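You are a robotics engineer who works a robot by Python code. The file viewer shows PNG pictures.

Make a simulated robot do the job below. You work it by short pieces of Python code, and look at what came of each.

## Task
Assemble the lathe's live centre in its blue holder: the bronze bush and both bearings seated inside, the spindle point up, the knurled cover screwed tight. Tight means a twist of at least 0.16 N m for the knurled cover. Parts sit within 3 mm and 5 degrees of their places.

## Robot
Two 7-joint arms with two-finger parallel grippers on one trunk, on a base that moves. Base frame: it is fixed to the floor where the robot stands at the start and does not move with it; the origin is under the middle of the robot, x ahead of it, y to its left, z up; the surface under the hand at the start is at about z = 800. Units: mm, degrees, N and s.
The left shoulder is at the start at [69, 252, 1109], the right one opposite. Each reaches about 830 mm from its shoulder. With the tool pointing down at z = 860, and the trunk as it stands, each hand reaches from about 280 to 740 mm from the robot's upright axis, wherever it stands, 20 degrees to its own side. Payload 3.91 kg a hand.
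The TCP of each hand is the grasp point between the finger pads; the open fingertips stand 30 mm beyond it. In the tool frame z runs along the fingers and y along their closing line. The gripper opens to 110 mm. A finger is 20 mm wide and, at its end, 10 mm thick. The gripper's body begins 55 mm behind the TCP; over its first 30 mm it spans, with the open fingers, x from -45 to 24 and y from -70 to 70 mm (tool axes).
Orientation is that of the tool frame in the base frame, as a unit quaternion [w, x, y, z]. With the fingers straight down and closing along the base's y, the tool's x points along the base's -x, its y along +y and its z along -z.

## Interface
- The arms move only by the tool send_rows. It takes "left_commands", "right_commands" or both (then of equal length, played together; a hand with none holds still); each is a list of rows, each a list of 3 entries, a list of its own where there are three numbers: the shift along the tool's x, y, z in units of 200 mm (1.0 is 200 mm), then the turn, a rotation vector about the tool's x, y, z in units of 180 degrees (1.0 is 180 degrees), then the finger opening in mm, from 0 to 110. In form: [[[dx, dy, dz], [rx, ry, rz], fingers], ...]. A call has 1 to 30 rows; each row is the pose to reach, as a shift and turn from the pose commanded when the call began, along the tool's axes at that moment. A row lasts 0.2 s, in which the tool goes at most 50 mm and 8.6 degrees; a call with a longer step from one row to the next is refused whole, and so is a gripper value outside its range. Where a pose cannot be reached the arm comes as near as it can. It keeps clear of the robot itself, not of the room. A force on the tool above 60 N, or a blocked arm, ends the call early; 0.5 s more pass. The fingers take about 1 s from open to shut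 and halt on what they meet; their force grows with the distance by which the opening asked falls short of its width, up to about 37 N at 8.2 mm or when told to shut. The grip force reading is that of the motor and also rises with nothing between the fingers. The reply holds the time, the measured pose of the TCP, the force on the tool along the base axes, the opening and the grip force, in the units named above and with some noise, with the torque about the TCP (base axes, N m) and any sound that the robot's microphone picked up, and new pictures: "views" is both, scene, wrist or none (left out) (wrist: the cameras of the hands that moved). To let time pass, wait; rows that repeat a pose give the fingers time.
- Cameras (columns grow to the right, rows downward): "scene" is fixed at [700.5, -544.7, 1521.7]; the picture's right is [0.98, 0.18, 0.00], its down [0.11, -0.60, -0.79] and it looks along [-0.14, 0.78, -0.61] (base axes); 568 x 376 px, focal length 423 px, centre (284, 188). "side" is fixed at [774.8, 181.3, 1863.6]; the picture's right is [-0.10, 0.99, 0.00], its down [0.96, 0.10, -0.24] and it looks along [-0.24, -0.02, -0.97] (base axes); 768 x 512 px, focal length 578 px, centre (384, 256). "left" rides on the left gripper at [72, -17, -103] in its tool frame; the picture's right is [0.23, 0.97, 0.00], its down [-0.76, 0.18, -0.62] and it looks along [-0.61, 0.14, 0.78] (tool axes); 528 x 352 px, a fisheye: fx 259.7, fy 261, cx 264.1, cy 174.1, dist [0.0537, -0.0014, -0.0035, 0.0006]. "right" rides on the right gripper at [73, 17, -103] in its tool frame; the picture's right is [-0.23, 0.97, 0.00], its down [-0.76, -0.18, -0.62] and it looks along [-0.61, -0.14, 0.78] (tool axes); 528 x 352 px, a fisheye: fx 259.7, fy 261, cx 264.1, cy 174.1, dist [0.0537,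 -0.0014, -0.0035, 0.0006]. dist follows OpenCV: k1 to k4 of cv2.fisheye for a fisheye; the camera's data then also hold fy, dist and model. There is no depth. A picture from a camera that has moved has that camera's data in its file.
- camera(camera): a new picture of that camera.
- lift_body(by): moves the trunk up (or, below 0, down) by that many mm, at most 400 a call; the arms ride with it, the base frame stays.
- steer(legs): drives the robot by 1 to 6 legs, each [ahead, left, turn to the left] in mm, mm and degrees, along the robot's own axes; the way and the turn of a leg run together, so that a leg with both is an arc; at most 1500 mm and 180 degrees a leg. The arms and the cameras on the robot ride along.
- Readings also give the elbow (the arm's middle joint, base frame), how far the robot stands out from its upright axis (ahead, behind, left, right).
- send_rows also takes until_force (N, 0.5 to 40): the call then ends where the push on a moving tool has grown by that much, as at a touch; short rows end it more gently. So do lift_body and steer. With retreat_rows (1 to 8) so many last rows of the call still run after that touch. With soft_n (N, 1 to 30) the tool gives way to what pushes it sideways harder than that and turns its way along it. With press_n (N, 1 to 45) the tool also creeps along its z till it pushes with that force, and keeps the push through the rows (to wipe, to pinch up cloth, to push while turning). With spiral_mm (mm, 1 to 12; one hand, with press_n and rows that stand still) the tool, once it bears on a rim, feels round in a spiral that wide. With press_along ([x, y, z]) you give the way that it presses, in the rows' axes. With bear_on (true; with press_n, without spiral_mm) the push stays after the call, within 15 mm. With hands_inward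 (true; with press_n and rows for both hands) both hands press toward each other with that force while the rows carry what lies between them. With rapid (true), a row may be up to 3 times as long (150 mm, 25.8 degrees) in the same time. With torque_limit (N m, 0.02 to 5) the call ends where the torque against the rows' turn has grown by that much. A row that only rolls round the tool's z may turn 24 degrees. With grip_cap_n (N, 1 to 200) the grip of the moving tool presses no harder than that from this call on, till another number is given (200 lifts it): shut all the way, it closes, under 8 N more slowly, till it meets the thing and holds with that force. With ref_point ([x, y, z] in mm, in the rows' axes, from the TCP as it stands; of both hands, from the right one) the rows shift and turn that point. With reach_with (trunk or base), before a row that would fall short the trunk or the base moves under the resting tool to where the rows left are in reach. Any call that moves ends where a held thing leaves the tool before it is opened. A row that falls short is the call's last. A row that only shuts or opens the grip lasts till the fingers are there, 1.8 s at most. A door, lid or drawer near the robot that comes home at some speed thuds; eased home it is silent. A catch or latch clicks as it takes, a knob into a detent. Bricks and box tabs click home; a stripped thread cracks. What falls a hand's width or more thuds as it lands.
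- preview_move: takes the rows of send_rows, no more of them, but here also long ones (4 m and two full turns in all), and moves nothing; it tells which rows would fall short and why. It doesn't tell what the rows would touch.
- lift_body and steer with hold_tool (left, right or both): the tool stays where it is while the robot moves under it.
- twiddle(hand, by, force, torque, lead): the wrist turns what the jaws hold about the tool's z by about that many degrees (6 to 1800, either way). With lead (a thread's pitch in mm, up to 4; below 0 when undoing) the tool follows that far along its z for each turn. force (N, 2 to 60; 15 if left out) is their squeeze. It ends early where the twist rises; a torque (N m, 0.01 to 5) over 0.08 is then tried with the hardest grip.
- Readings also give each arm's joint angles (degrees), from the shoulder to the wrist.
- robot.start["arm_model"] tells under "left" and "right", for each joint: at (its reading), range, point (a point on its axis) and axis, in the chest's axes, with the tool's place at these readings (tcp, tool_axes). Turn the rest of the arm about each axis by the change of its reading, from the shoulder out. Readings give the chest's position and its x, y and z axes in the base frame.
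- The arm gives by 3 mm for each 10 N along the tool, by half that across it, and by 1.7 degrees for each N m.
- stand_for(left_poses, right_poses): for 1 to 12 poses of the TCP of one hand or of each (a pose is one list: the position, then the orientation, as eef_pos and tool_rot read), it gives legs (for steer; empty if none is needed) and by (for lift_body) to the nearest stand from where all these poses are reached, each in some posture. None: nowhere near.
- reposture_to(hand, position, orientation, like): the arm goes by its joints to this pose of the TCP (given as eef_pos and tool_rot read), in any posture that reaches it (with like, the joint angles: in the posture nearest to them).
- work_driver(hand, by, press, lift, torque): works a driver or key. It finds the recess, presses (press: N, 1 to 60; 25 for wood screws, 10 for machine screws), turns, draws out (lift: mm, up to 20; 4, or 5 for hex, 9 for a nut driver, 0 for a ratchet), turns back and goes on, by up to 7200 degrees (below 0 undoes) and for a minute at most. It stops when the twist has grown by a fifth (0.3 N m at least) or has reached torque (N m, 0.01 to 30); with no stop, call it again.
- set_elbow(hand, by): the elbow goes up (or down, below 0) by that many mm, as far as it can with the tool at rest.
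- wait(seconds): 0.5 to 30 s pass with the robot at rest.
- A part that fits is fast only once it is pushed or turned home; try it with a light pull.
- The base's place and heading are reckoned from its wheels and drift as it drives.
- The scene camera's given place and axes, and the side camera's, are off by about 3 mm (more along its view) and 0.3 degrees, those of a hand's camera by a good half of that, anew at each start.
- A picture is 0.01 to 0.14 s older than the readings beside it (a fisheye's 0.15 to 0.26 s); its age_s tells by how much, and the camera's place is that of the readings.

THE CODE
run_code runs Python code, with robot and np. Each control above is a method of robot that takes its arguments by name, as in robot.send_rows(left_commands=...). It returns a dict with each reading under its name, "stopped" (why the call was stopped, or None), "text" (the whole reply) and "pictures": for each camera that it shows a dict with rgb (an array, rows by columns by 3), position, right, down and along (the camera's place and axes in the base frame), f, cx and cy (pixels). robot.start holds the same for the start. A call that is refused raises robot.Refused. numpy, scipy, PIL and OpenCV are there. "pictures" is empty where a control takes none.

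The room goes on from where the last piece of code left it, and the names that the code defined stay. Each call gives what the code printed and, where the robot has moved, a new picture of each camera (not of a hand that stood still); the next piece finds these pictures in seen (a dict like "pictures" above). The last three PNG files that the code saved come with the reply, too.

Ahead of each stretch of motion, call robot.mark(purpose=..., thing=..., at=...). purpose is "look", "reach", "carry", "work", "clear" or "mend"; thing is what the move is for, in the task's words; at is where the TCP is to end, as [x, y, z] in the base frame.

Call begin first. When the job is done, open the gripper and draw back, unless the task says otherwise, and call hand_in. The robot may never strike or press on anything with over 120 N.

Request:
begin()

```text
The code runs in /workdir/runs/start0.
time: 0.0
left_eef_pos: [360.6, 238.6, 1165.8]
left_tool_rot: [0.0, 0.0, 1.0, -0.001]
left_ft_force: [-0.1, 0.3, -0.4]
left_ft_torque: [0.01, -0.03, 0.01]
left_gripper_width: 110.1
left_gripper_force: 0.1
left_joint angles: [143.0, 51.8, -69.9, 117.8, 124.2, -115.2, 76.7]
left_elbow: [275.0, 496.8, 1208.5]
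right_eef_pos: [425.5, -80.5, 1191.6]
right_tool_rot: [0.0, 0.0, 1.0, 0.001]
right_ft_force: [-0.4, -0.5, 0.0]
right_ft_torque: [0.0, 0.0, 0.03]
right_gripper_width: 110.0
right_gripper_force: 0.0
right_joint angles: [141.2, 21.3, -69.4, 94.3, -65.0, 115.2, -97.4]
right_elbow: [361.4, -346.7, 1238.3]
trunk travel left (down, up): [-373.0, 141.0]
robot x, y, heading: [1.5, -0.5, -0.0]
stands out: [473.0, 300.0, 568.0, 419.0]
chest position: [51.6, 1.4, 1117.3]
chest axes: [[0.8736, 0.0, -0.4867], [0.0, 1.0, 0.0], [0.4867, 0.0, 0.8736]]
at 0 s; pictures: scene, right, left, side
```

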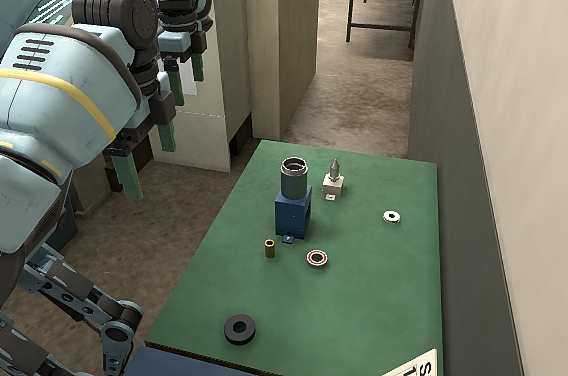

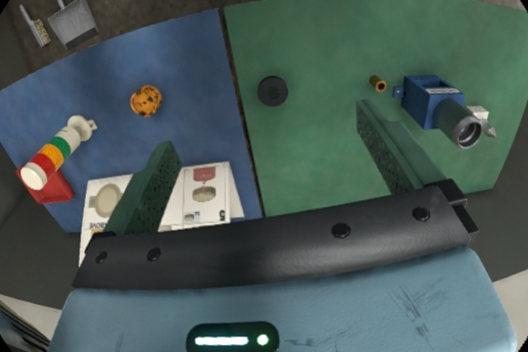

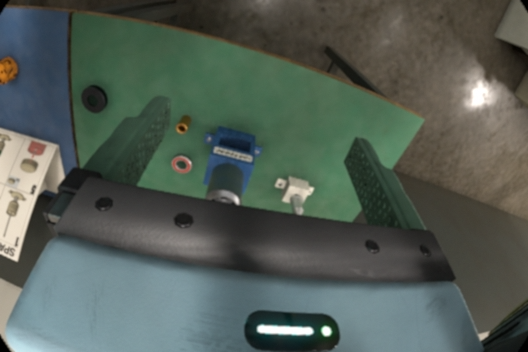

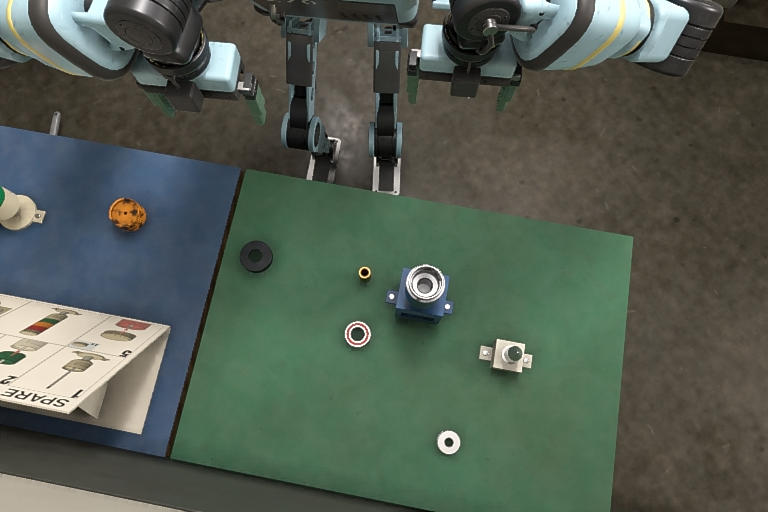

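```python
from PIL import Image
import cv2, json
S=robot.start
print(S.keys())
for k,v in S['pictures'].items():
    print(k,{a:(b if a!='rgb' else b.shape) for a,b in v.items()})
def crop(p,box,s,name):
    im=Image.fromarray(p['rgb'] if isinstance(p,dict) else p).crop(box)
    im=im.resize((im.width*s,im.height*s),Image.BICUBIC); im.save(name)
crop(S['pictures']['scene'],(210,140,420,360),5,'a.png')
crop(S['pictures']['side'],(225,225,545,465),4,'b.png')
print(S['arm_model'])
```

```text
dict_keys(['stopped', 'text', 'time', 'left_eef_pos', 'left_tool_rot', 'left_ft_force', 'left_ft_torque', 'left_gripper_width', 'left_gripper_force', 'left_joint angles', 'left_elbow', 'right_eef_pos', 'right_tool_rot', 'right_ft_force', 'right_ft_torque', 'right_gripper_width', 'right_gripper_force', 'right_joint angles', 'right_elbow', 'trunk travel left (down, up)', 'robot x, y, heading', 'stands out', 'chest position', 'chest axes', 'pictures', 'arm_model'])
scene {'position': array([ 700.5, -544.7, 1521.7]), 'right': array([0.9836, 0.1803, 0.    ]), 'down': array([ 0.11  , -0.6   , -0.7924]), 'along': array([-0.1428,  0.7794, -0.61  ]), 'f': 423.3, 'cx': 284.0, 'cy': 188.0, 'age_s': 0.086, 'rgb': (376, 568, 3)}
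right {'position': array([ 351.5,  -63.1, 1295.7]), 'right': array([0.2294, 0.9734, 0.0013]), 'down': array([ 0.7613, -0.1802,  0.6227]), 'along': array([ 0.6064, -0.1419, -0.7824]), 'f': 259.7, 'cx': 264.1, 'cy': 174.1, 'fy': 261.0, 'dist': array([ 0.0537, -0.0014, -0.0035,  0.0006]), 'model': 'fisheye', 'age_s': 0.236, 'rgb': (352, 528, 3)}
left {'position': array([ 288.6,  220.9, 1270.5]), 'right': array([-0.2278,  0.9737, -0.0019]), 'down': array([0.7612, 0.1793, 0.6233]), 'along': array([ 0.6071,  0.1406, -0.7821]), 'f': 259.7, 'cx': 264.1, 'cy': 174.1, 'fy': 261.0, 'dist': array([ 0.0537, -0.0014, -0.0035,  0.0006]), 'model': 'fisheye', 'age_s': 0.22, 'rgb': (352, 528, 3)}
side {'position': array([ 774.8,  181.3, 1863.6]), 'right': array([-0.1008,  0.9949,  0.    ]), 'down': array([ 0.9648,  0.0978, -0.244 ]), 'along': array([-0.2428, -0.0246, -0.9698]), 'f': 578.1, 'cx': 384.0, 'cy': 256.0, 'age_s': 0.125, 'rgb': (512, 768, 3)}
{'left': {'at': [142.99, 51.83, -69.86, 117.8, 124.16, -115.17, 76.66], 'range': [[-66.0, 170.0], [-23.0, 147.0], [-147.0, 147.0], [2.0, 144.0], [-164.0, 164.0], [-115.0, 115.0], [-172.0, 172.0]], 'point': [[20.0, 182.0, 0.0], [20.0, 252.0, 0.0], [57.2, 330.5, 49.3], [148.9, 496.2, 188.1], [158.8, 422.5, 259.0], [153.9, 238.6, 358.1], [180.6, 238.6, 310.1]], 'axis': [[0.0, -1.0, 0.0], [-0.7985, 0.0, 0.602], [-0.3721, -0.7861, -0.4935], [0.9126, -0.2128, -0.3491], [0.0237, 0.88, -0.4745], [-0.8501, -0.232, -0.4727], [-0.4862, 0.001, 0.8739]], 'slides': [False, False, False, False, False, False, False], 'tcp': [246.2, 238.4, 192.1], 'tool_axes': [[-0.8739, -0.0012, -0.4862], [-0.0006, 1.0, -0.0014], [0.4862, -0.001, -0.8739]]}, 'right': {'at': [141.18, 21.28, -69.41, 94.25, -64.98, 115.16, -97.37], 'range': [[-66.0, 170.0], [-23.0, 147.0], [-147.0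, 147.0], [2.0, 144.0], [-164.0, 164.0], [-115.0, 115.0], [-172.0, 172.0]], 'point': [[20.0, -182.0, 0.0], [20.0, -252.0, 0.0], [78.3, -288.2, 72.5], [212.6, -346.6, 256.2], [219.7, -267.3, 321.2], [197.9, -80.0, 411.0], [224.7, -79.9, 363.0]], 'axis': [[0.0, -1.0, 0.0], [0.7791, 0.0, -0.6269], [0.5842, -0.3629, 0.726], [-0.8093, -0.3277, 0.4874], [-0.1042, 0.8968, 0.4299], [-0.8661, 0.1307, -0.4826], [0.4869, 0.0012, -0.8735]], 'slides': [False, False, False, False, False, False, False], 'tcp': [290.4, -79.8, 245.1], 'tool_axes': [[-0.8735, 0.0025, -0.4869], [0.0016, 1.0, 0.0022], [0.4869, 0.0012, -0.8735]]}}
at 0 s; pictures: a.png, b.png
```

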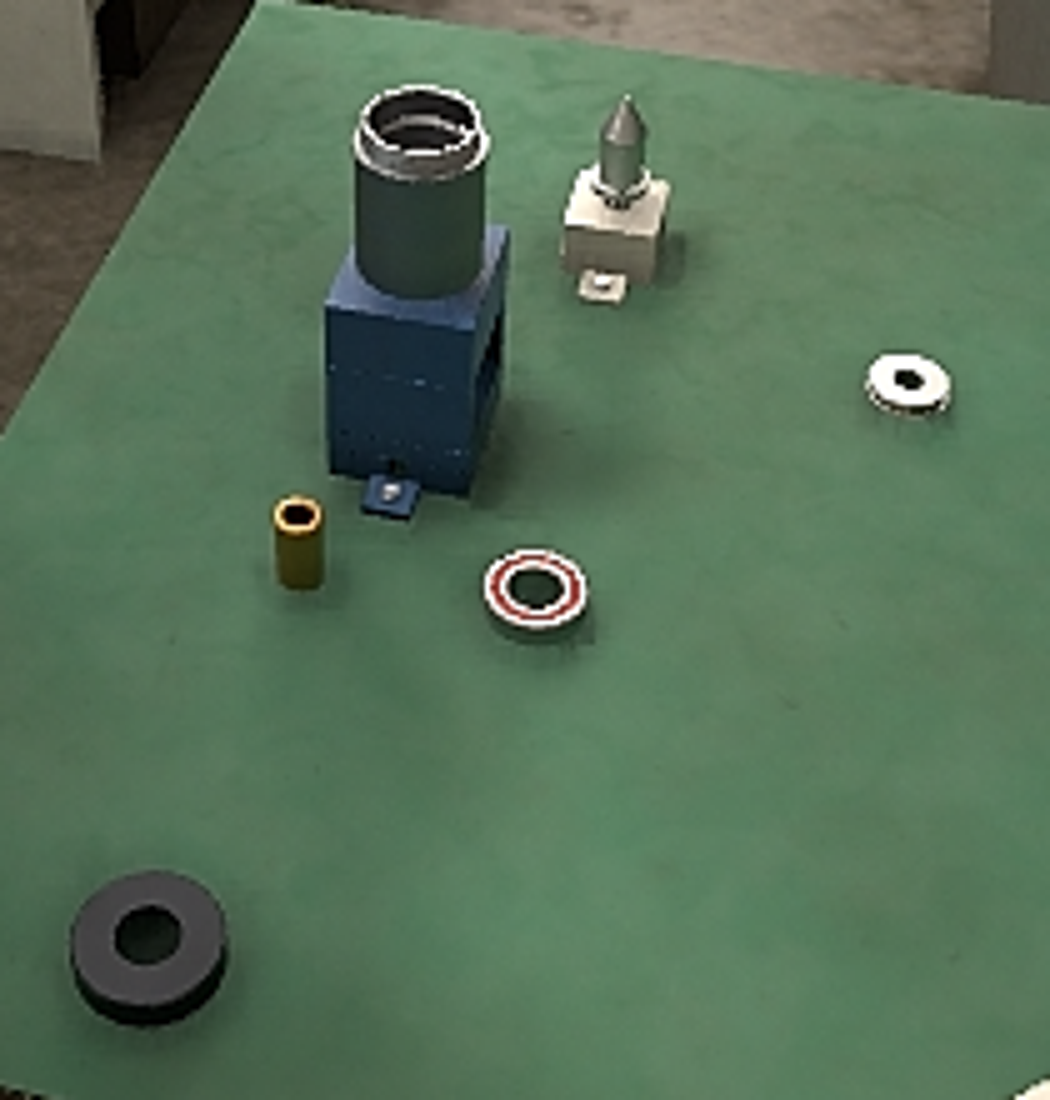

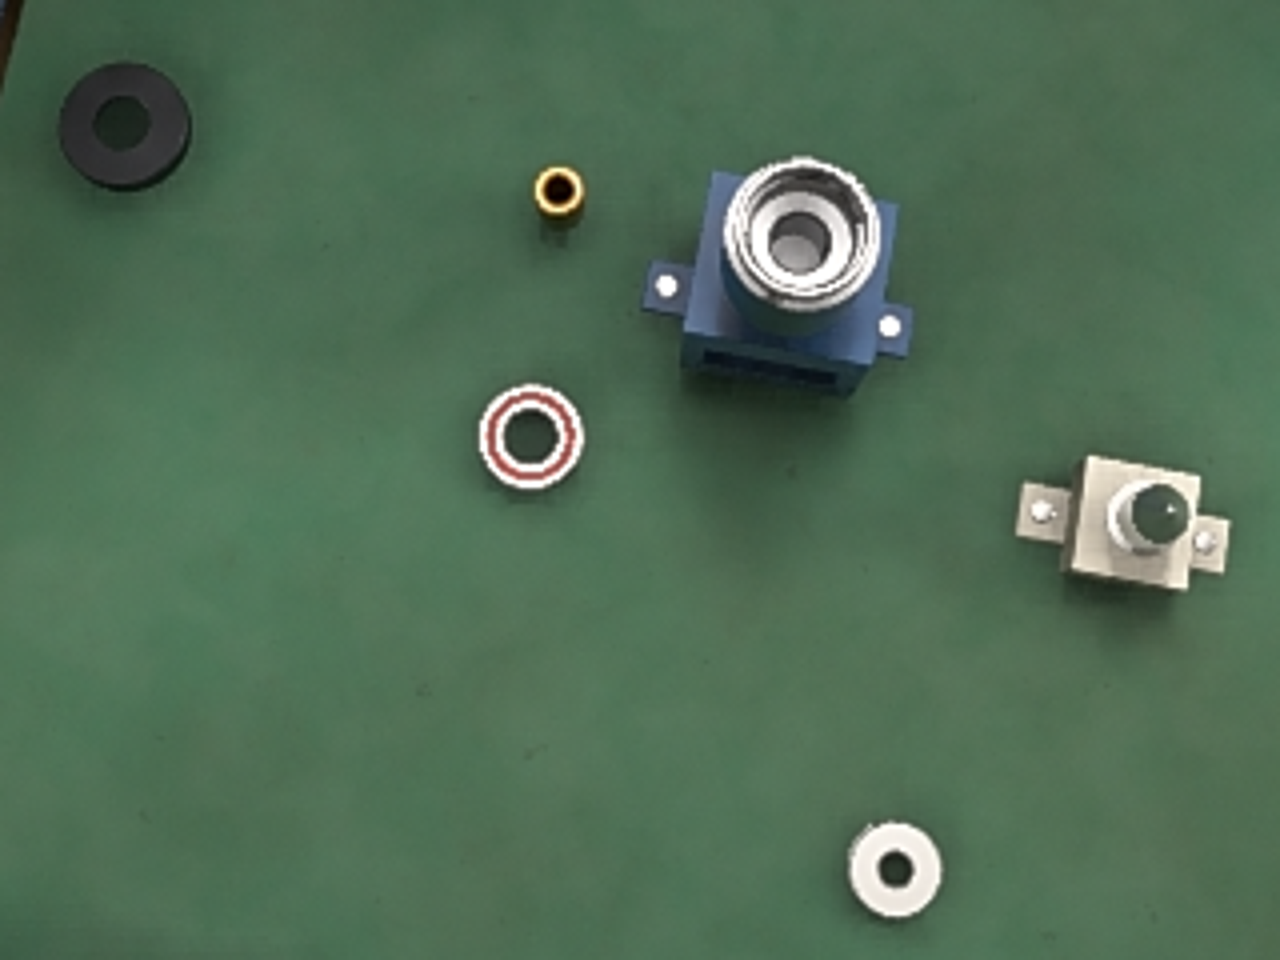

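```python
def grab(cam,n=8):
    ims=[];p=None
    for i in range(n):
        r=robot.camera(camera=cam); p=r['pictures'][cam]; ims.append(p['rgb'].astype(np.float32))
    q=dict(p); q['rgbf']=np.mean(ims,0); q['rgb']=np.clip(q['rgbf']+.5,0,255).astype(np.uint8); q['std']=np.std(ims,0).mean()
    return q
P0={c:grab(c) for c in ['scene','side','left','right']}
for c in P0: print(c,P0[c]['std'],P0[c]['position'],P0[c]['along'])
r=robot.camera(camera='side'); print(r['text'])
crop(P0['side'],(380,255,460,330),12,'a.png')
crop(P0['scene'],(255,150,355,270),9,'b.png')
crop(P0['left'],(150,100,340,230),6,'c.png')
```

```text
scene 0.7228371 [ 700.5 -544.7 1521.7] [-0.1428  0.7794 -0.61  ]
side 0.69780916 [ 774.8  181.3 1863.6] [-0.2428 -0.0246 -0.9698]
left 5.2993975 [ 288.6  220.9 1270.5] [ 0.6071  0.1406 -0.7821]
right 3.1451333 [ 351.5  -63.1 1295.7] [ 0.6064 -0.1419 -0.7824]
taken
at 0 s; pictures: a.png, b.png, c.png
```

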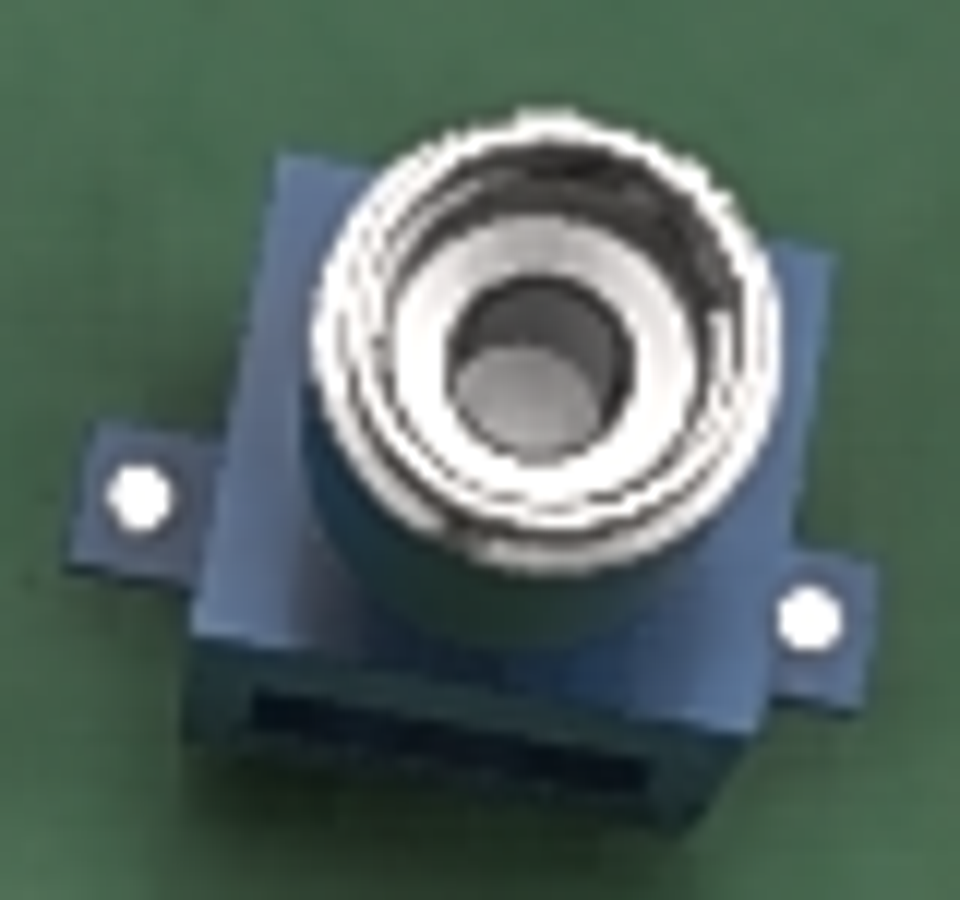

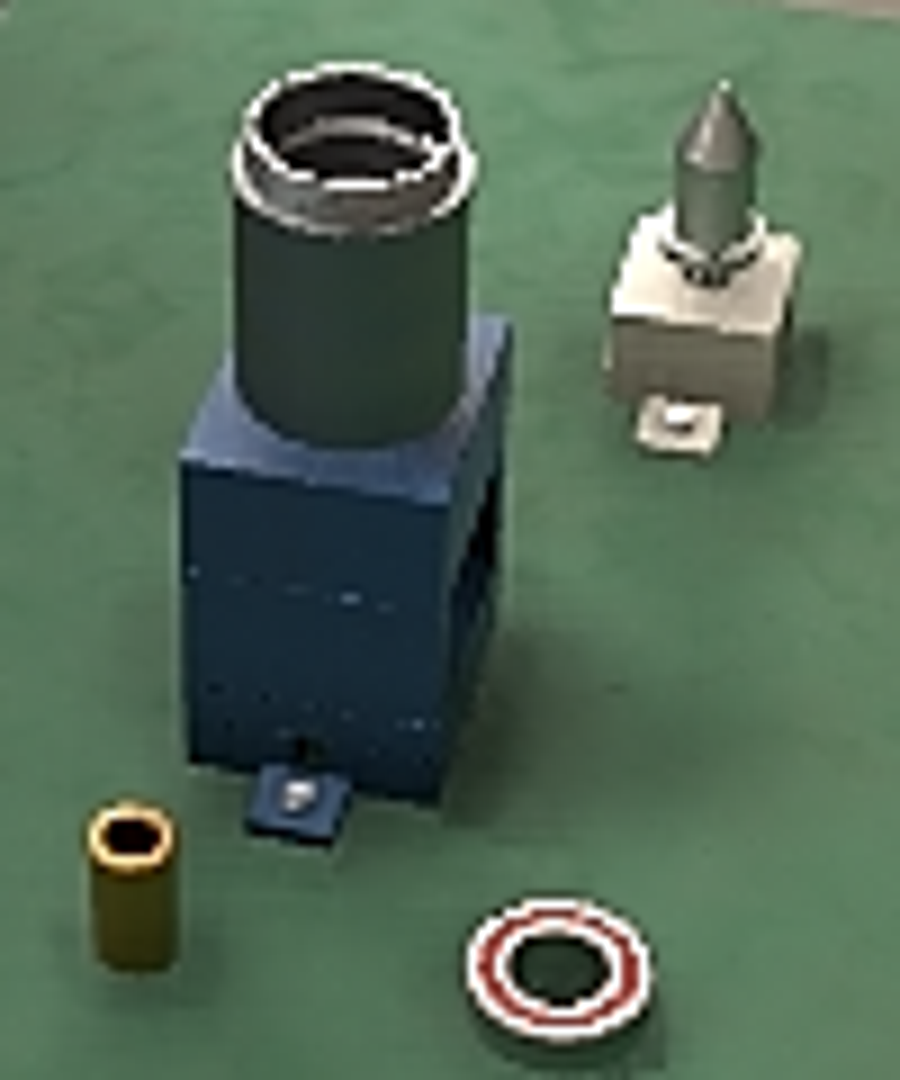

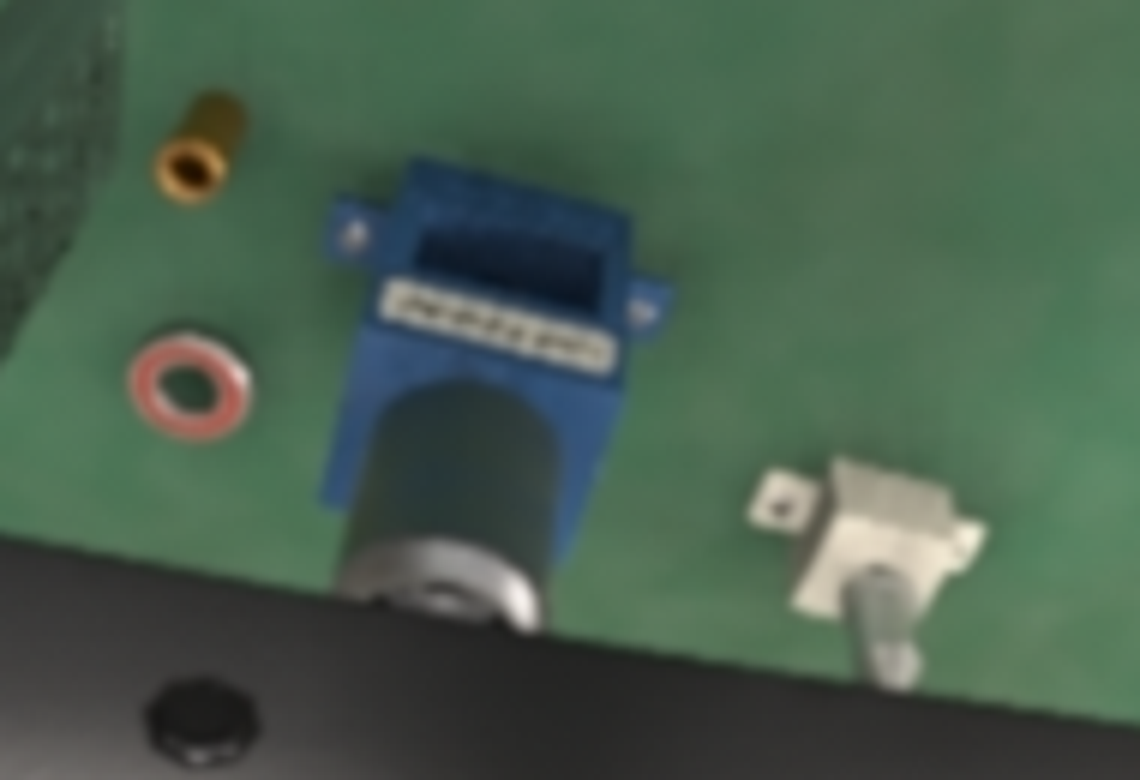

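```python
from scipy.spatial.transform import Rotation as Rot, Slerp
from scipy.optimize import least_squares
np.set_printoptions(precision=2,suppress=True,linewidth=160)
def camR(p):
    M=np.array([p['right'],p['down'],p['along']],float)
    U,_,Vt=np.linalg.svd(M); return U@Vt
def proj(p,X):
    X=np.atleast_2d(np.array(X,float)); c=(X-p['position'])@camR(p).T
    if p.get('model')=='fisheye':
        r=np.hypot(c[:,0],c[:,1]); th=np.arctan2(r,c[:,2]); k=p['dist']
        td=th*(1+k[0]*th**2+k[1]*th**4+k[2]*th**6+k[3]*th**8); s=td/np.maximum(r,1e-9)
        return np.c_[p['cx']+p['f']*c[:,0]*s,p['cy']+p['fy']*c[:,1]*s]
    return np.c_[p['cx']+p['f']*c[:,0]/c[:,2],p['cy']+p['f']*c[:,1]/c[:,2]]
def ray(p,uv):
    u,v=uv
    if p.get('model')=='fisheye':
        a=(u-p['cx'])/p['f']; b=(v-p['cy'])/p['fy']; td=np.hypot(a,b); th=td; k=p['dist']
        for i in range(30): th=td/(1+k[0]*th**2+k[1]*th**4+k[2]*th**6+k[3]*th**8)
        d=np.array([a/max(td,1e-9)*np.sin(th),b/max(td,1e-9)*np.sin(th),np.cos(th)])
    else:
        d=np.array([(u-p['cx'])/p['f'],(v-p['cy'])/p['f'],1.]); d/=np.linalg.norm(d)
    return camR(p).T@d
def onz(p,uv,z):
    d=ray(p,uv); return p['position']+d*(z-p['position'][2])/d[2]
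def tri(obs):
    A=np.zeros((3,3));b=np.zeros(3)
    for p,uv in obs:
        d=ray(p,uv);M=np.eye(3)-np.outer(d,d);A+=M;b+=M@p['position']
    X=np.linalg.solve(A,b)
    return X,[np.round(proj(p,X)[0]-uv,2) for p,uv in obs]
sc,sd=P0['scene'],P0['side']
A=lambda x,y:(210+x/5,140+y/5); B=lambda x,y:(225+x/4,225+y/4)
pts={'cover':(A(149,938),B(124,123)),'bush':(A(298,514),B(559,190)),'red':(A(536,588),B(531,436)),'white':(A(909,379),B(895,869)),
'housing':((255+353/9,150+126/9),(380+548/12,255+328/12)),'tip':((255+724/9,150+80/9),B(1171,509)),'screw1':((255+298/9,150+795/9),(380+139/12,255+497/12)),'screw3':((255+680/9,150+417/9),B(1042,511))}
for k,(a,b) in pts.items(): print(k,*tri([(sc,a),(sd,b)]))
crop(P0['right'],(350,60,510,160),7,'a.png')
crop(P0['scene'],(310,150,410,235),12,'b.png')
crop(P0['side'],(0,280,190,440),6,'c.png')
```

```text
cover [532.09 -85.12 809.55] [array([1.27, 0.36]), array([ 0.12, -1.35])]
bush [548.34 123.45 836.51] [array([1.52, 0.43]), array([ 0.18, -1.96])]
red [658.09 122.02 810.93] [array([1.42, 0.34]), array([ 0.27, -1.81])]
white [828.01 300.71 809.34] [array([1.57, 0.24]), array([ 0.4, -2.3])]
housing [586.35 227.37 987.36] [array([1.84, 0.5 ]), array([ 0.24, -2.74])]
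tip [670.34 392.43 903.29] [array([1.57, 0.34]), array([ 0.27, -2.56])]
screw1 [581.87 176.28 805.76] [array([1.42, 0.38]), array([ 0.2 , -1.89])]
screw3 [667.23 355.76 805.76] [array([1.42, 0.32]), array([ 0.25, -2.17])]
at 0 s; pictures: a.png, b.png, c.png
```

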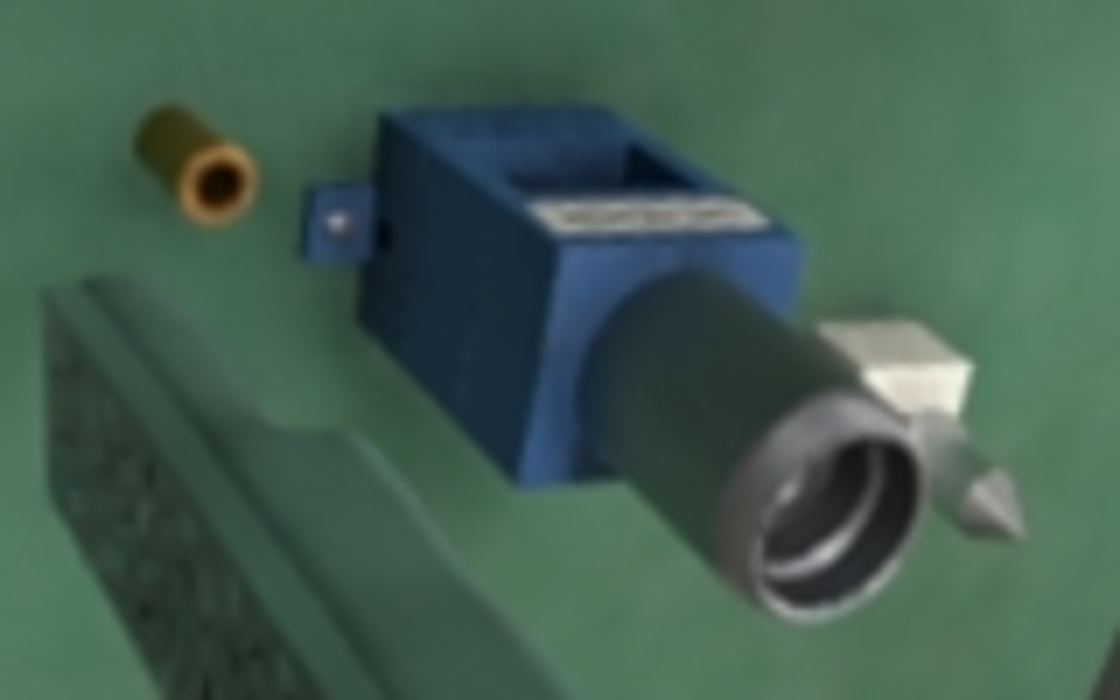

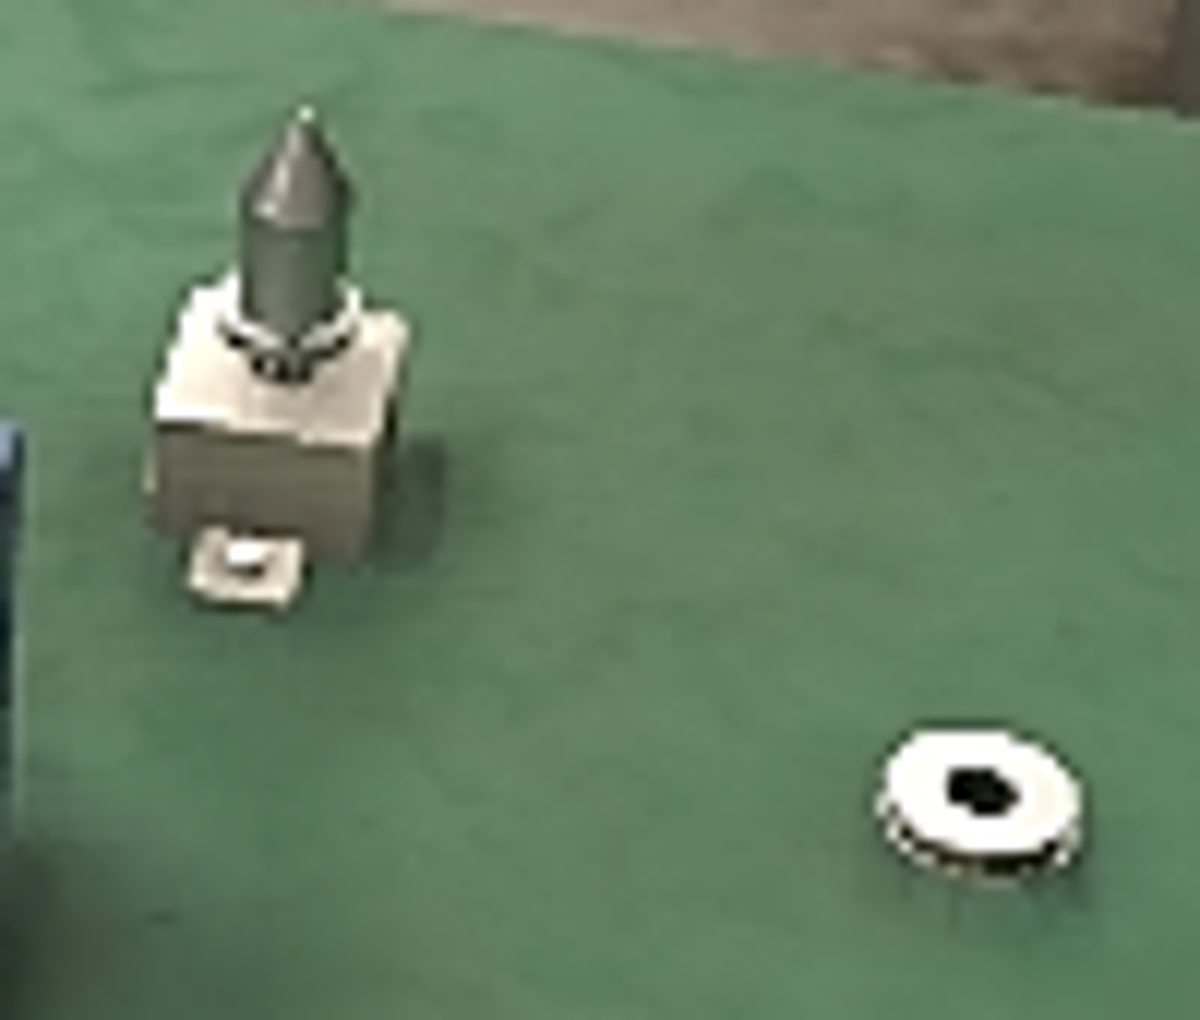

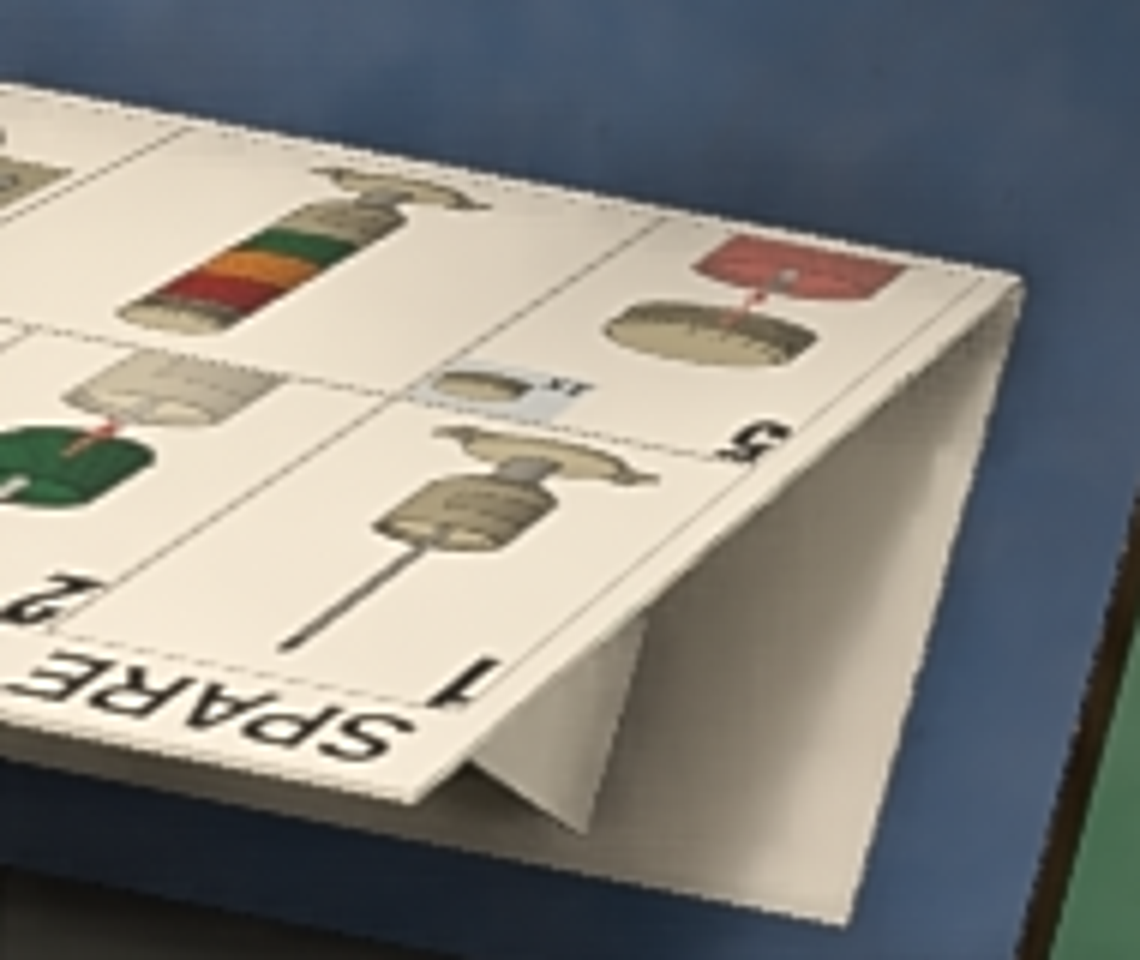

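```python
for uv in [(245,170),(633,237),(170,459),(611,511)]: print(onz(sd,uv,800))
def Rdown(yaw=0):
    return Rot.from_euler('z',yaw,degrees=True)*Rot.from_quat([0,1,0,0])
def q_of(R):
    q=R.as_quat(); return [float(q[3]),float(q[0]),float(q[1]),float(q[2])]
def R_of(q): return Rot.from_quat([q[1],q[2],q[3],q[0]])
def pose(p,yaw=0): return [float(x) for x in p]+q_of(Rdown(yaw))
L=[pose([548,123,858]),pose([586,227,1015]),pose([586,227,1100]),pose([828,300,833]),pose([828,300,900]),pose([670,392,890]),pose([670,392,980])]
Rr=[pose([532,-85,833]),pose([586,227,1010],30),pose([586,227,1090],30),pose([658,122,833],30),pose([548,123,858],30)]
print(robot.stand_for(left_poses=L)['text'])
print(robot.stand_for(right_poses=Rr)['text'])
print(robot.stand_for(left_poses=L,right_poses=Rr)['text'])
crop(P0['left'],(0,0,528,352),2,'a.png')
crop(P0['right'],(0,0,528,352),2,'b.png')
crop(P0['scene'],(0,0,568,376),2,'c.png')
```

```text
[ 362.26 -135.87  800.  ]
[423.22 624.45 800.  ]
[ 909.17 -180.02  800.  ]
[916.18 585.25 800.  ]
legs: [[150.0, 150.0, 0.0], [0.0, 0.0, -30.0]]
by: 0.0
legs: [[150.0, 150.0, 0.0]]
by: 0.0
legs: [[225.0, 225.0, 0.0], [0.0, 0.0, -15.0]]
by: 0.0
at 0 s; pictures: scene, side, a.png, b.png, c.png
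```

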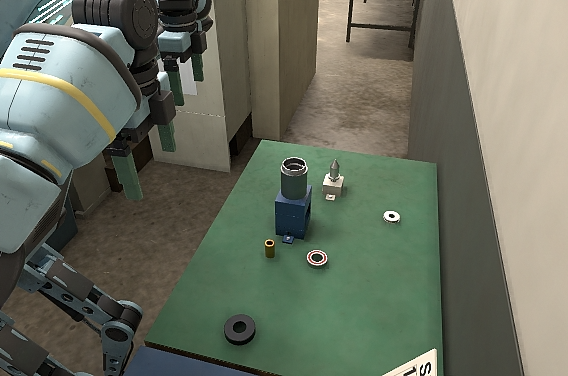

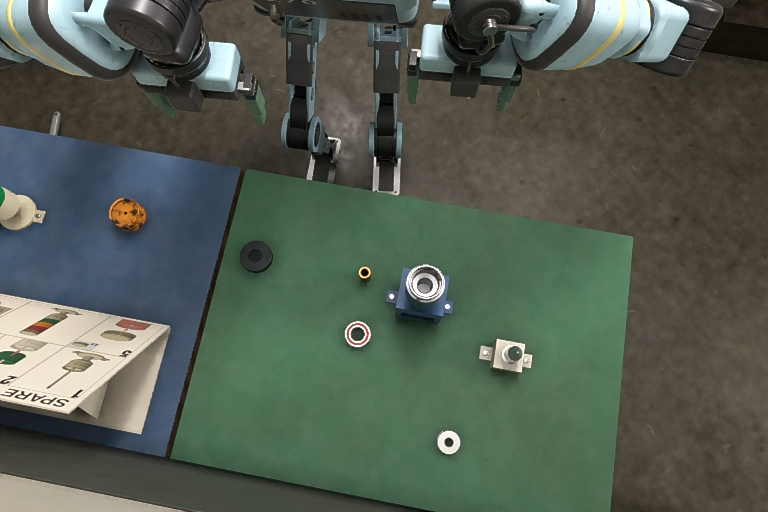

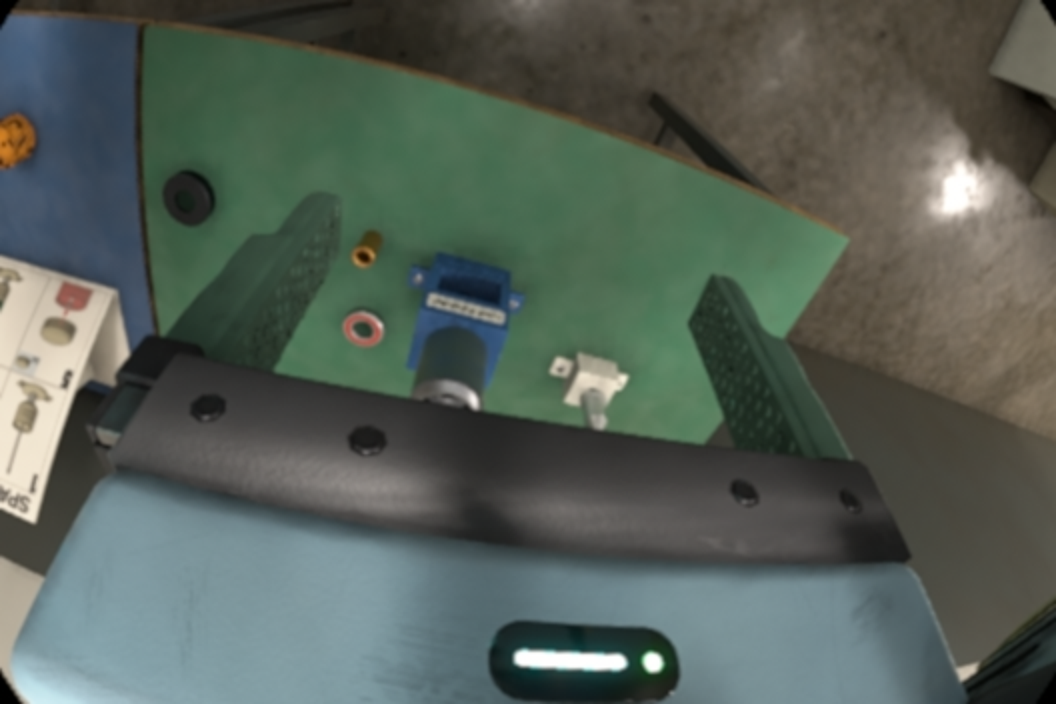

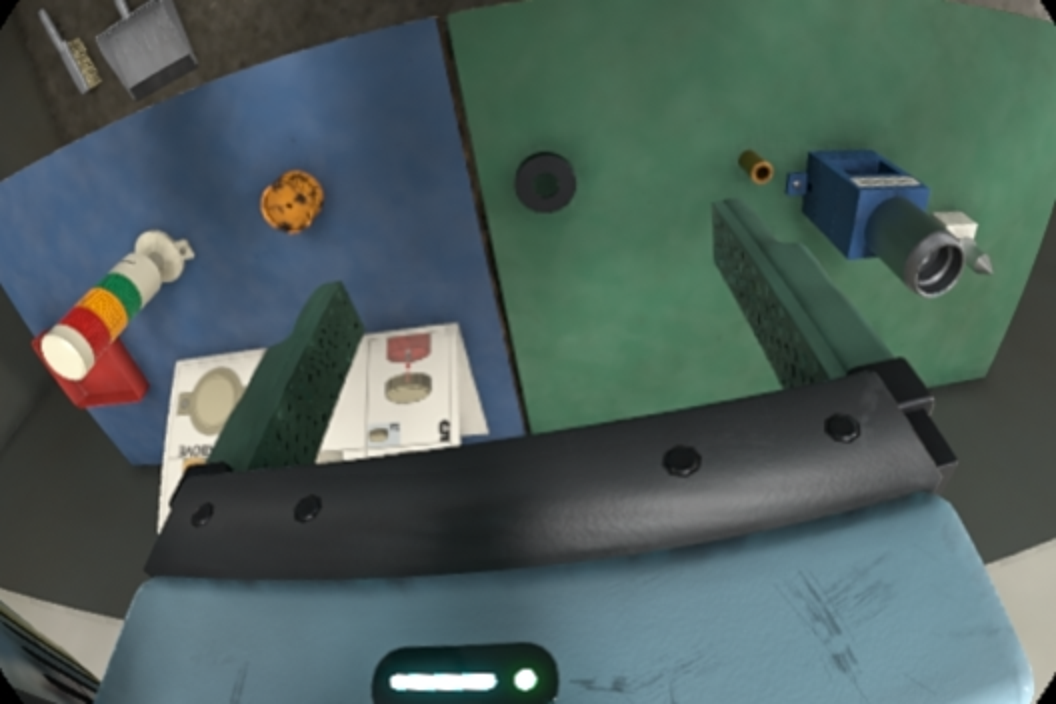

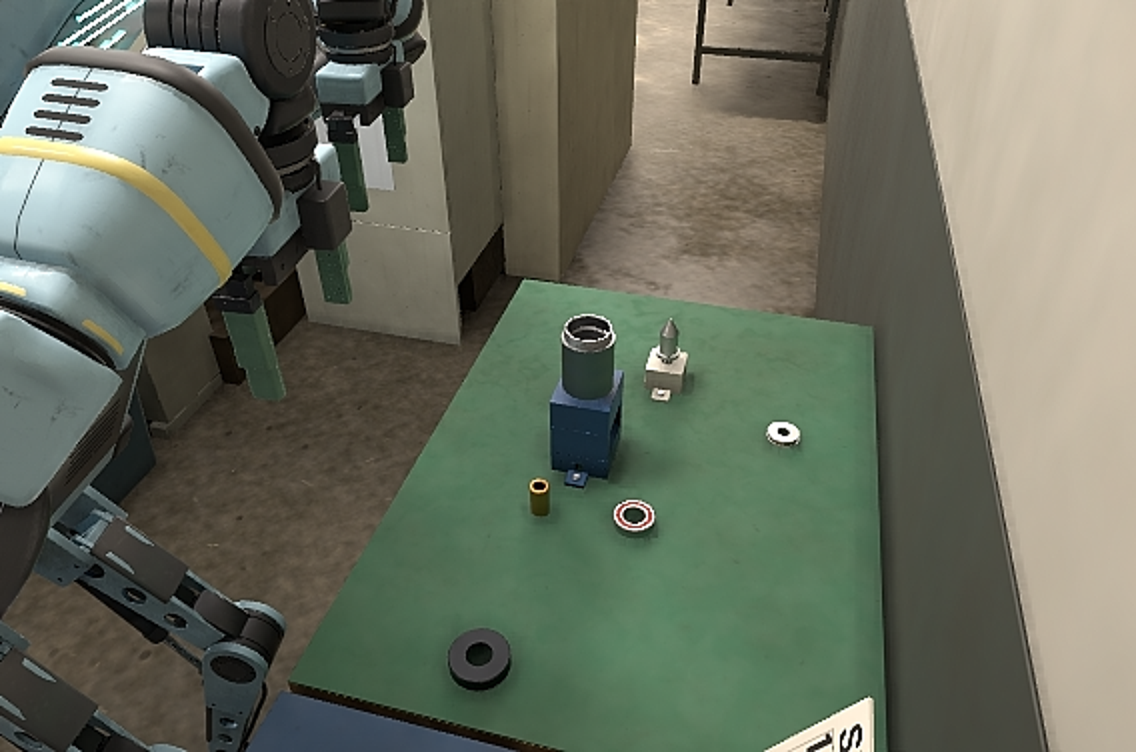

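```python
AM=S['arm_model']
def fk_chest(h,q):
    m=AM[h]; R=np.eye(3); t=np.zeros(3); P=[]
    for i in range(7):
        a=np.array(m['axis'][i]);a/=np.linalg.norm(a);p=np.array(m['point'][i])
        P.append(R@p+t)
        Ri=Rot.from_rotvec(a*np.radians(q[i]-m['at'][i])).as_matrix()
        t=R@(p-Ri@p)+t; R=R@Ri
    return R@np.array(m['tcp'])+t, R@np.array(m['tool_axes']).T, np.array(P)
C0=np.array(S['chest position']); CA0=np.array(S['chest axes']).T
def fk(h,q,C=C0,CA=CA0):
    p,R,P=fk_chest(h,q); return CA@p+C, CA@R, P@CA.T+C
print(fk('left',S['left_joint angles']))
def ik(h,p,R,q0,C=C0,CA=CA0,marg=4):
    rg=np.array(AM[h]['range']); lo=rg[:,0]+marg; hi=rg[:,1]-marg
    q0=np.clip(q0,lo+.1,hi-.1)
    def f(q):
        pp,RR,_=fk(h,q,C,CA)
        return np.r_[pp-p, 300*Rot.from_matrix(RR@R.as_matrix().T).as_rotvec(), 0.01*(q-q0)]
    s=least_squares(f,q0,bounds=(lo,hi),max_nfev=60)
    return s.x,np.linalg.norm(s.fun[:6])
def stand(dx,dy,hd):
    Rz=Rot.from_euler('z',hd,degrees=True).as_matrix()
    return Rz@C0+np.array([dx,dy,0]),Rz@CA0
print('knee',tri([(sc,(116,331)),(sd,(301,132))]))
T={'left':[('hous',[586,227,1015],0),('hous',[586,227,1110],0),('white',[828,300,832],0),('white',[828,300,900],0),('spin',[670,392,890],0)],
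'right':[('bush',[548,123,858],0),('bush',[548,123,858],70),('red',[658,122,832],0),('red',[658,122,832],90),('cover',[532,-85,832],0),('hous',[586,227,1010],45),('hous',[586,227,1100],45),('hous',[586,227,1100],90)]}
for st in [(150,150,0),(180,150,0),(180,170,-5)]:
    C,CA=stand(*st); print(st)
    for h in T:
        for n,p,y in T[h]:
            q,e=ik(h,np.array(p,float),Rdown(y),np.array(S[h+'_joint angles']),C,CA)
            print('  ',h,n,p,y,np.round(q),round(e,1),'elbow',fk(h,q,C,CA)[2][3].round())
```

```text
(array([ 360.05,  239.75, 1165.18]), array([[-1., -0., -0.],
       [-0.,  1., -0.],
       [ 0.,  0., -1.]]), array([[  69.07,  183.4 , 1107.57],
       [  69.07,  253.4 , 1107.57],
       [ 125.6 ,  331.87, 1132.56],
       [ 273.34,  497.48, 1209.23],
       [ 316.49,  423.73, 1266.29],
       [ 360.42,  239.76, 1355.12],
       [ 360.33,  239.81, 1300.19]]))
knee (array([219.79, -60.42, 681.66]), [array([-2.26, -0.72]), array([0.1 , 2.39])])
(150, 150, 0)
   left hous [586, 227, 1015] 0 [129.  27. -84. 110. 102. -96.  84.] 0.0 elbow [ 524.  527. 1165.]
   left hous [586, 227, 1110] 0 [ 138.   25.  -80.  102.  112. -104.   81.] 0.0 elbow [ 514.  516. 1217.]
   left white [828, 300, 832] 0 [113.   9. -97.  39.  92. -81.  30.] 0.0 elbow [ 550.  426. 1070.]
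   left white [828, 300, 900] 0 [119.  11. -95.  43.  94. -87.  32.] 0.0 elbow [ 552.  436. 1106.]
   left spin [670, 392, 890] 0 [117.  47. -92. 101.  88. -87.  55.] 0.0 elbow [ 469.  625. 1097.]
   right bush [548, 123, 858] 0 [112.  20. -93. 113. -99.  88. -86.] 0.0 elbow [ 539. -185. 1064.]
   right bush [548, 123, 858] 70 [ 114.   20.  -96.  113.  -97.   85. -156.] 0.0 elbow [ 541. -184. 1077.]
   right red [658, 122, 832] 0 [ 111.   16.  -95.   89.  -97.   83. -106.] 0.0 elbow [ 544. -162. 1062.]
   right red [658, 122, 832] 90 [ 140.    5. -132.  105.  -90.   47. -168.] 76.8 elbow [ 538. -110. 1208.]
   right cover [532, -85, 832] 0 [ 108.   58.  -95.  130. -104.   83. -107.] 0.0 elbow [ 416. -368. 1066.]
   right hous [586, 227, 1010] 45 [ 127.    1.  -83.   89.  -82.   98. -136.] 0.0 elbow [ 549.  -76. 1156.]
   right hous [586, 227, 1100] 45 [ 134.   -1.  -76.   81.  -76.  105. -139.] 0.0 elbow [ 538.  -65. 1202.]
   right hous [586, 227, 1100] 90 [ 127.   -1.  -67.   92.  -83.  111. -168.] 50.5 elbow [ 547.  -65. 1164.]
(180, 150, 0)
   left hous [586, 227, 1015] 0 [130.  28. -84. 116. 103. -96.  89.] 0.0 elbow [ 552.  531. 1167.]
   left hous [586, 227, 1110] 0 [ 139.   26.  -79.  108.  114. -103.   86.] 0.0 elbow [ 540.  522. 1221.]
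   left white [828, 300, 832] 0 [114.  16. -96.  56.  90. -81.  39.] 0.0 elbow [ 575.  469. 1073.]
   left white [828, 300, 900] 0 [119.  18. -94.  58.  92. -87.  40.] 0.0 elbow [ 575.  476. 1107.]
   left spin [670, 392, 890] 0 [116.  50. -91. 109.  87. -87.  59.] 0.0 elbow [ 486.  639. 1096.]
   right bush [548, 123, 858] 0 [ 111.   20.  -93.  119. -100.   89.  -81.] 0.0 elbow [ 569. -185. 1060.]
   right bush [548, 123, 858] 70 [ 114.   19.  -96.  119.  -98.   86. -150.] 0.0 elbow [ 571. -184. 1076.]
   right red [658, 122, 832] 0 [ 111.   17.  -95.   96.  -98.   84. -101.] 0.0 elbow [ 572. -172. 1059.]
   right red [658, 122, 832] 90 [ 139.    7. -129.  108.  -90.   50. -168.] 61.0 elbow [ 569. -119. 1201.]
   right cover [532, -85, 832] 0 [ 107.   60.  -95.  136. -106.   83. -103.] 0.0 elbow [ 435. -375. 1065.]
   right hous [586, 227, 1010] 45 [ 127.    1.  -82.   94.  -82.   98. -131.] 0.0 elbow [ 579.  -78. 1156.]
   right hous [586, 227, 1100] 45 [ 134.   -1.  -75.   88.  -75.  105. -133.] 0.0 elbow [ 568.  -68. 1202.]
   right hous [586, 227, 1100] 90 [ 128.   -2.  -67.   93.  -81.  111. -168.] 29.6 elbow [ 576.  -63. 1168.]
(180, 170, -5)
   left hous [586, 227, 1015] 0 [130.  30. -84. 118. 104. -96.  94.] 0.0 elbow [ 578.  533. 1166.]
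   left hous [586, 227, 1110] 0 [ 140.   29.  -79.  110.  115. -102.   91.] 0.0 elbow [ 566.  525. 1221.]
   left white [828, 300, 832] 0 [113.  24. -96.  64.  89. -80.  45.] 0.0 elbow [ 594.  495. 1073.]
   left white [828, 300, 900] 0 [119.  25. -94.  66.  91. -87.  46.] 0.0 elbow [ 594.  501. 1106.]
   left spin [670, 392, 890] 0 [114.  55. -89. 114.  86. -89.  63.] 0.0 elbow [ 506.  653. 1090.]
   right bush [548, 123, 858] 0 [112.  18. -93. 117. -99.  88. -85.] 0.0 elbow [ 543. -185. 1063.]
   right bush [548, 123, 858] 70 [ 114.   17.  -96.  117.  -98.   85. -155.] 0.0 elbow [ 545. -184. 1077.]
   right red [658, 122, 832] 0 [ 111.   14.  -95.   93.  -98.   84. -105.] 0.0 elbow [ 548. -164. 1061.]
   right red [658, 122, 832] 90 [ 142.    2. -133.  108.  -90.   45. -168.] 73.0 elbow [ 542. -100. 1217.]
   right cover [532, -85, 832] 0 [ 108.   57.  -95.  132. -104.   84. -109.] 0.0 elbow [ 407. -364. 1064.]
   right hous [586, 227, 1010] 45 [ 127.   -1.  -82.   93.  -82.   97. -135.] 0.0 elbow [ 557.  -77. 1157.]
   right hous [586, 227, 1100] 45 [ 135.   -3.  -75.   86.  -75.  105. -137.] 0.0 elbow [ 547.  -66. 1203.]
   right hous [586, 227, 1100] 90 [ 127.   -4.  -67.   94.  -81.  111. -168.] 44.1 elbow [ 555.  -63. 1165.]
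at 0 s; pictures: none, as the robot has not moved
```

```python
l0=P0['left'];r0=P0['right']
for uv in [(327,48),(385,95),(175,3),(105,12),(330,70)]: print(uv,onz(l0,uv,20))
def gam(p,g=0.55): return (255*(p['rgb']/255.)**g).astype(np.uint8)
crop(gam(l0),(0,0,440,130),3,'a.png')
crop(gam(sd),(240,0,480,230),5,'b.png')
crop(gam(sc),(0,220,200,376),6,'c.png')
for uv in [(320,182),(386,192),(386,158),(325,138)]: print(uv,onz(sd,uv,20),onz(sd,uv,80))
```

```text
(327, 48) [453.02 562.27  20.  ]
(385, 95) [589.37 950.71  20.  ]
(175, 3) [ 395.15 -169.48   20.  ]
(105, 12) [ 464.28 -530.99   20.  ]
(330, 70) [552.81 612.28  20.  ]
(320, 182) [  77.23 -107.96   20.  ] [ 99.93 -98.55  80.  ]
(386, 192) [ 90.48 118.76  20.  ] [112.75 120.8   80.  ]
(386, 158) [-32.79 106.37  20.  ] [ -6.5  108.81  80.  ]
(325, 138) [ -85.77 -111.47   20.  ] [ -57.76 -101.94   80.  ]
at 0 s; pictures: a.png, b.png, c.png
```

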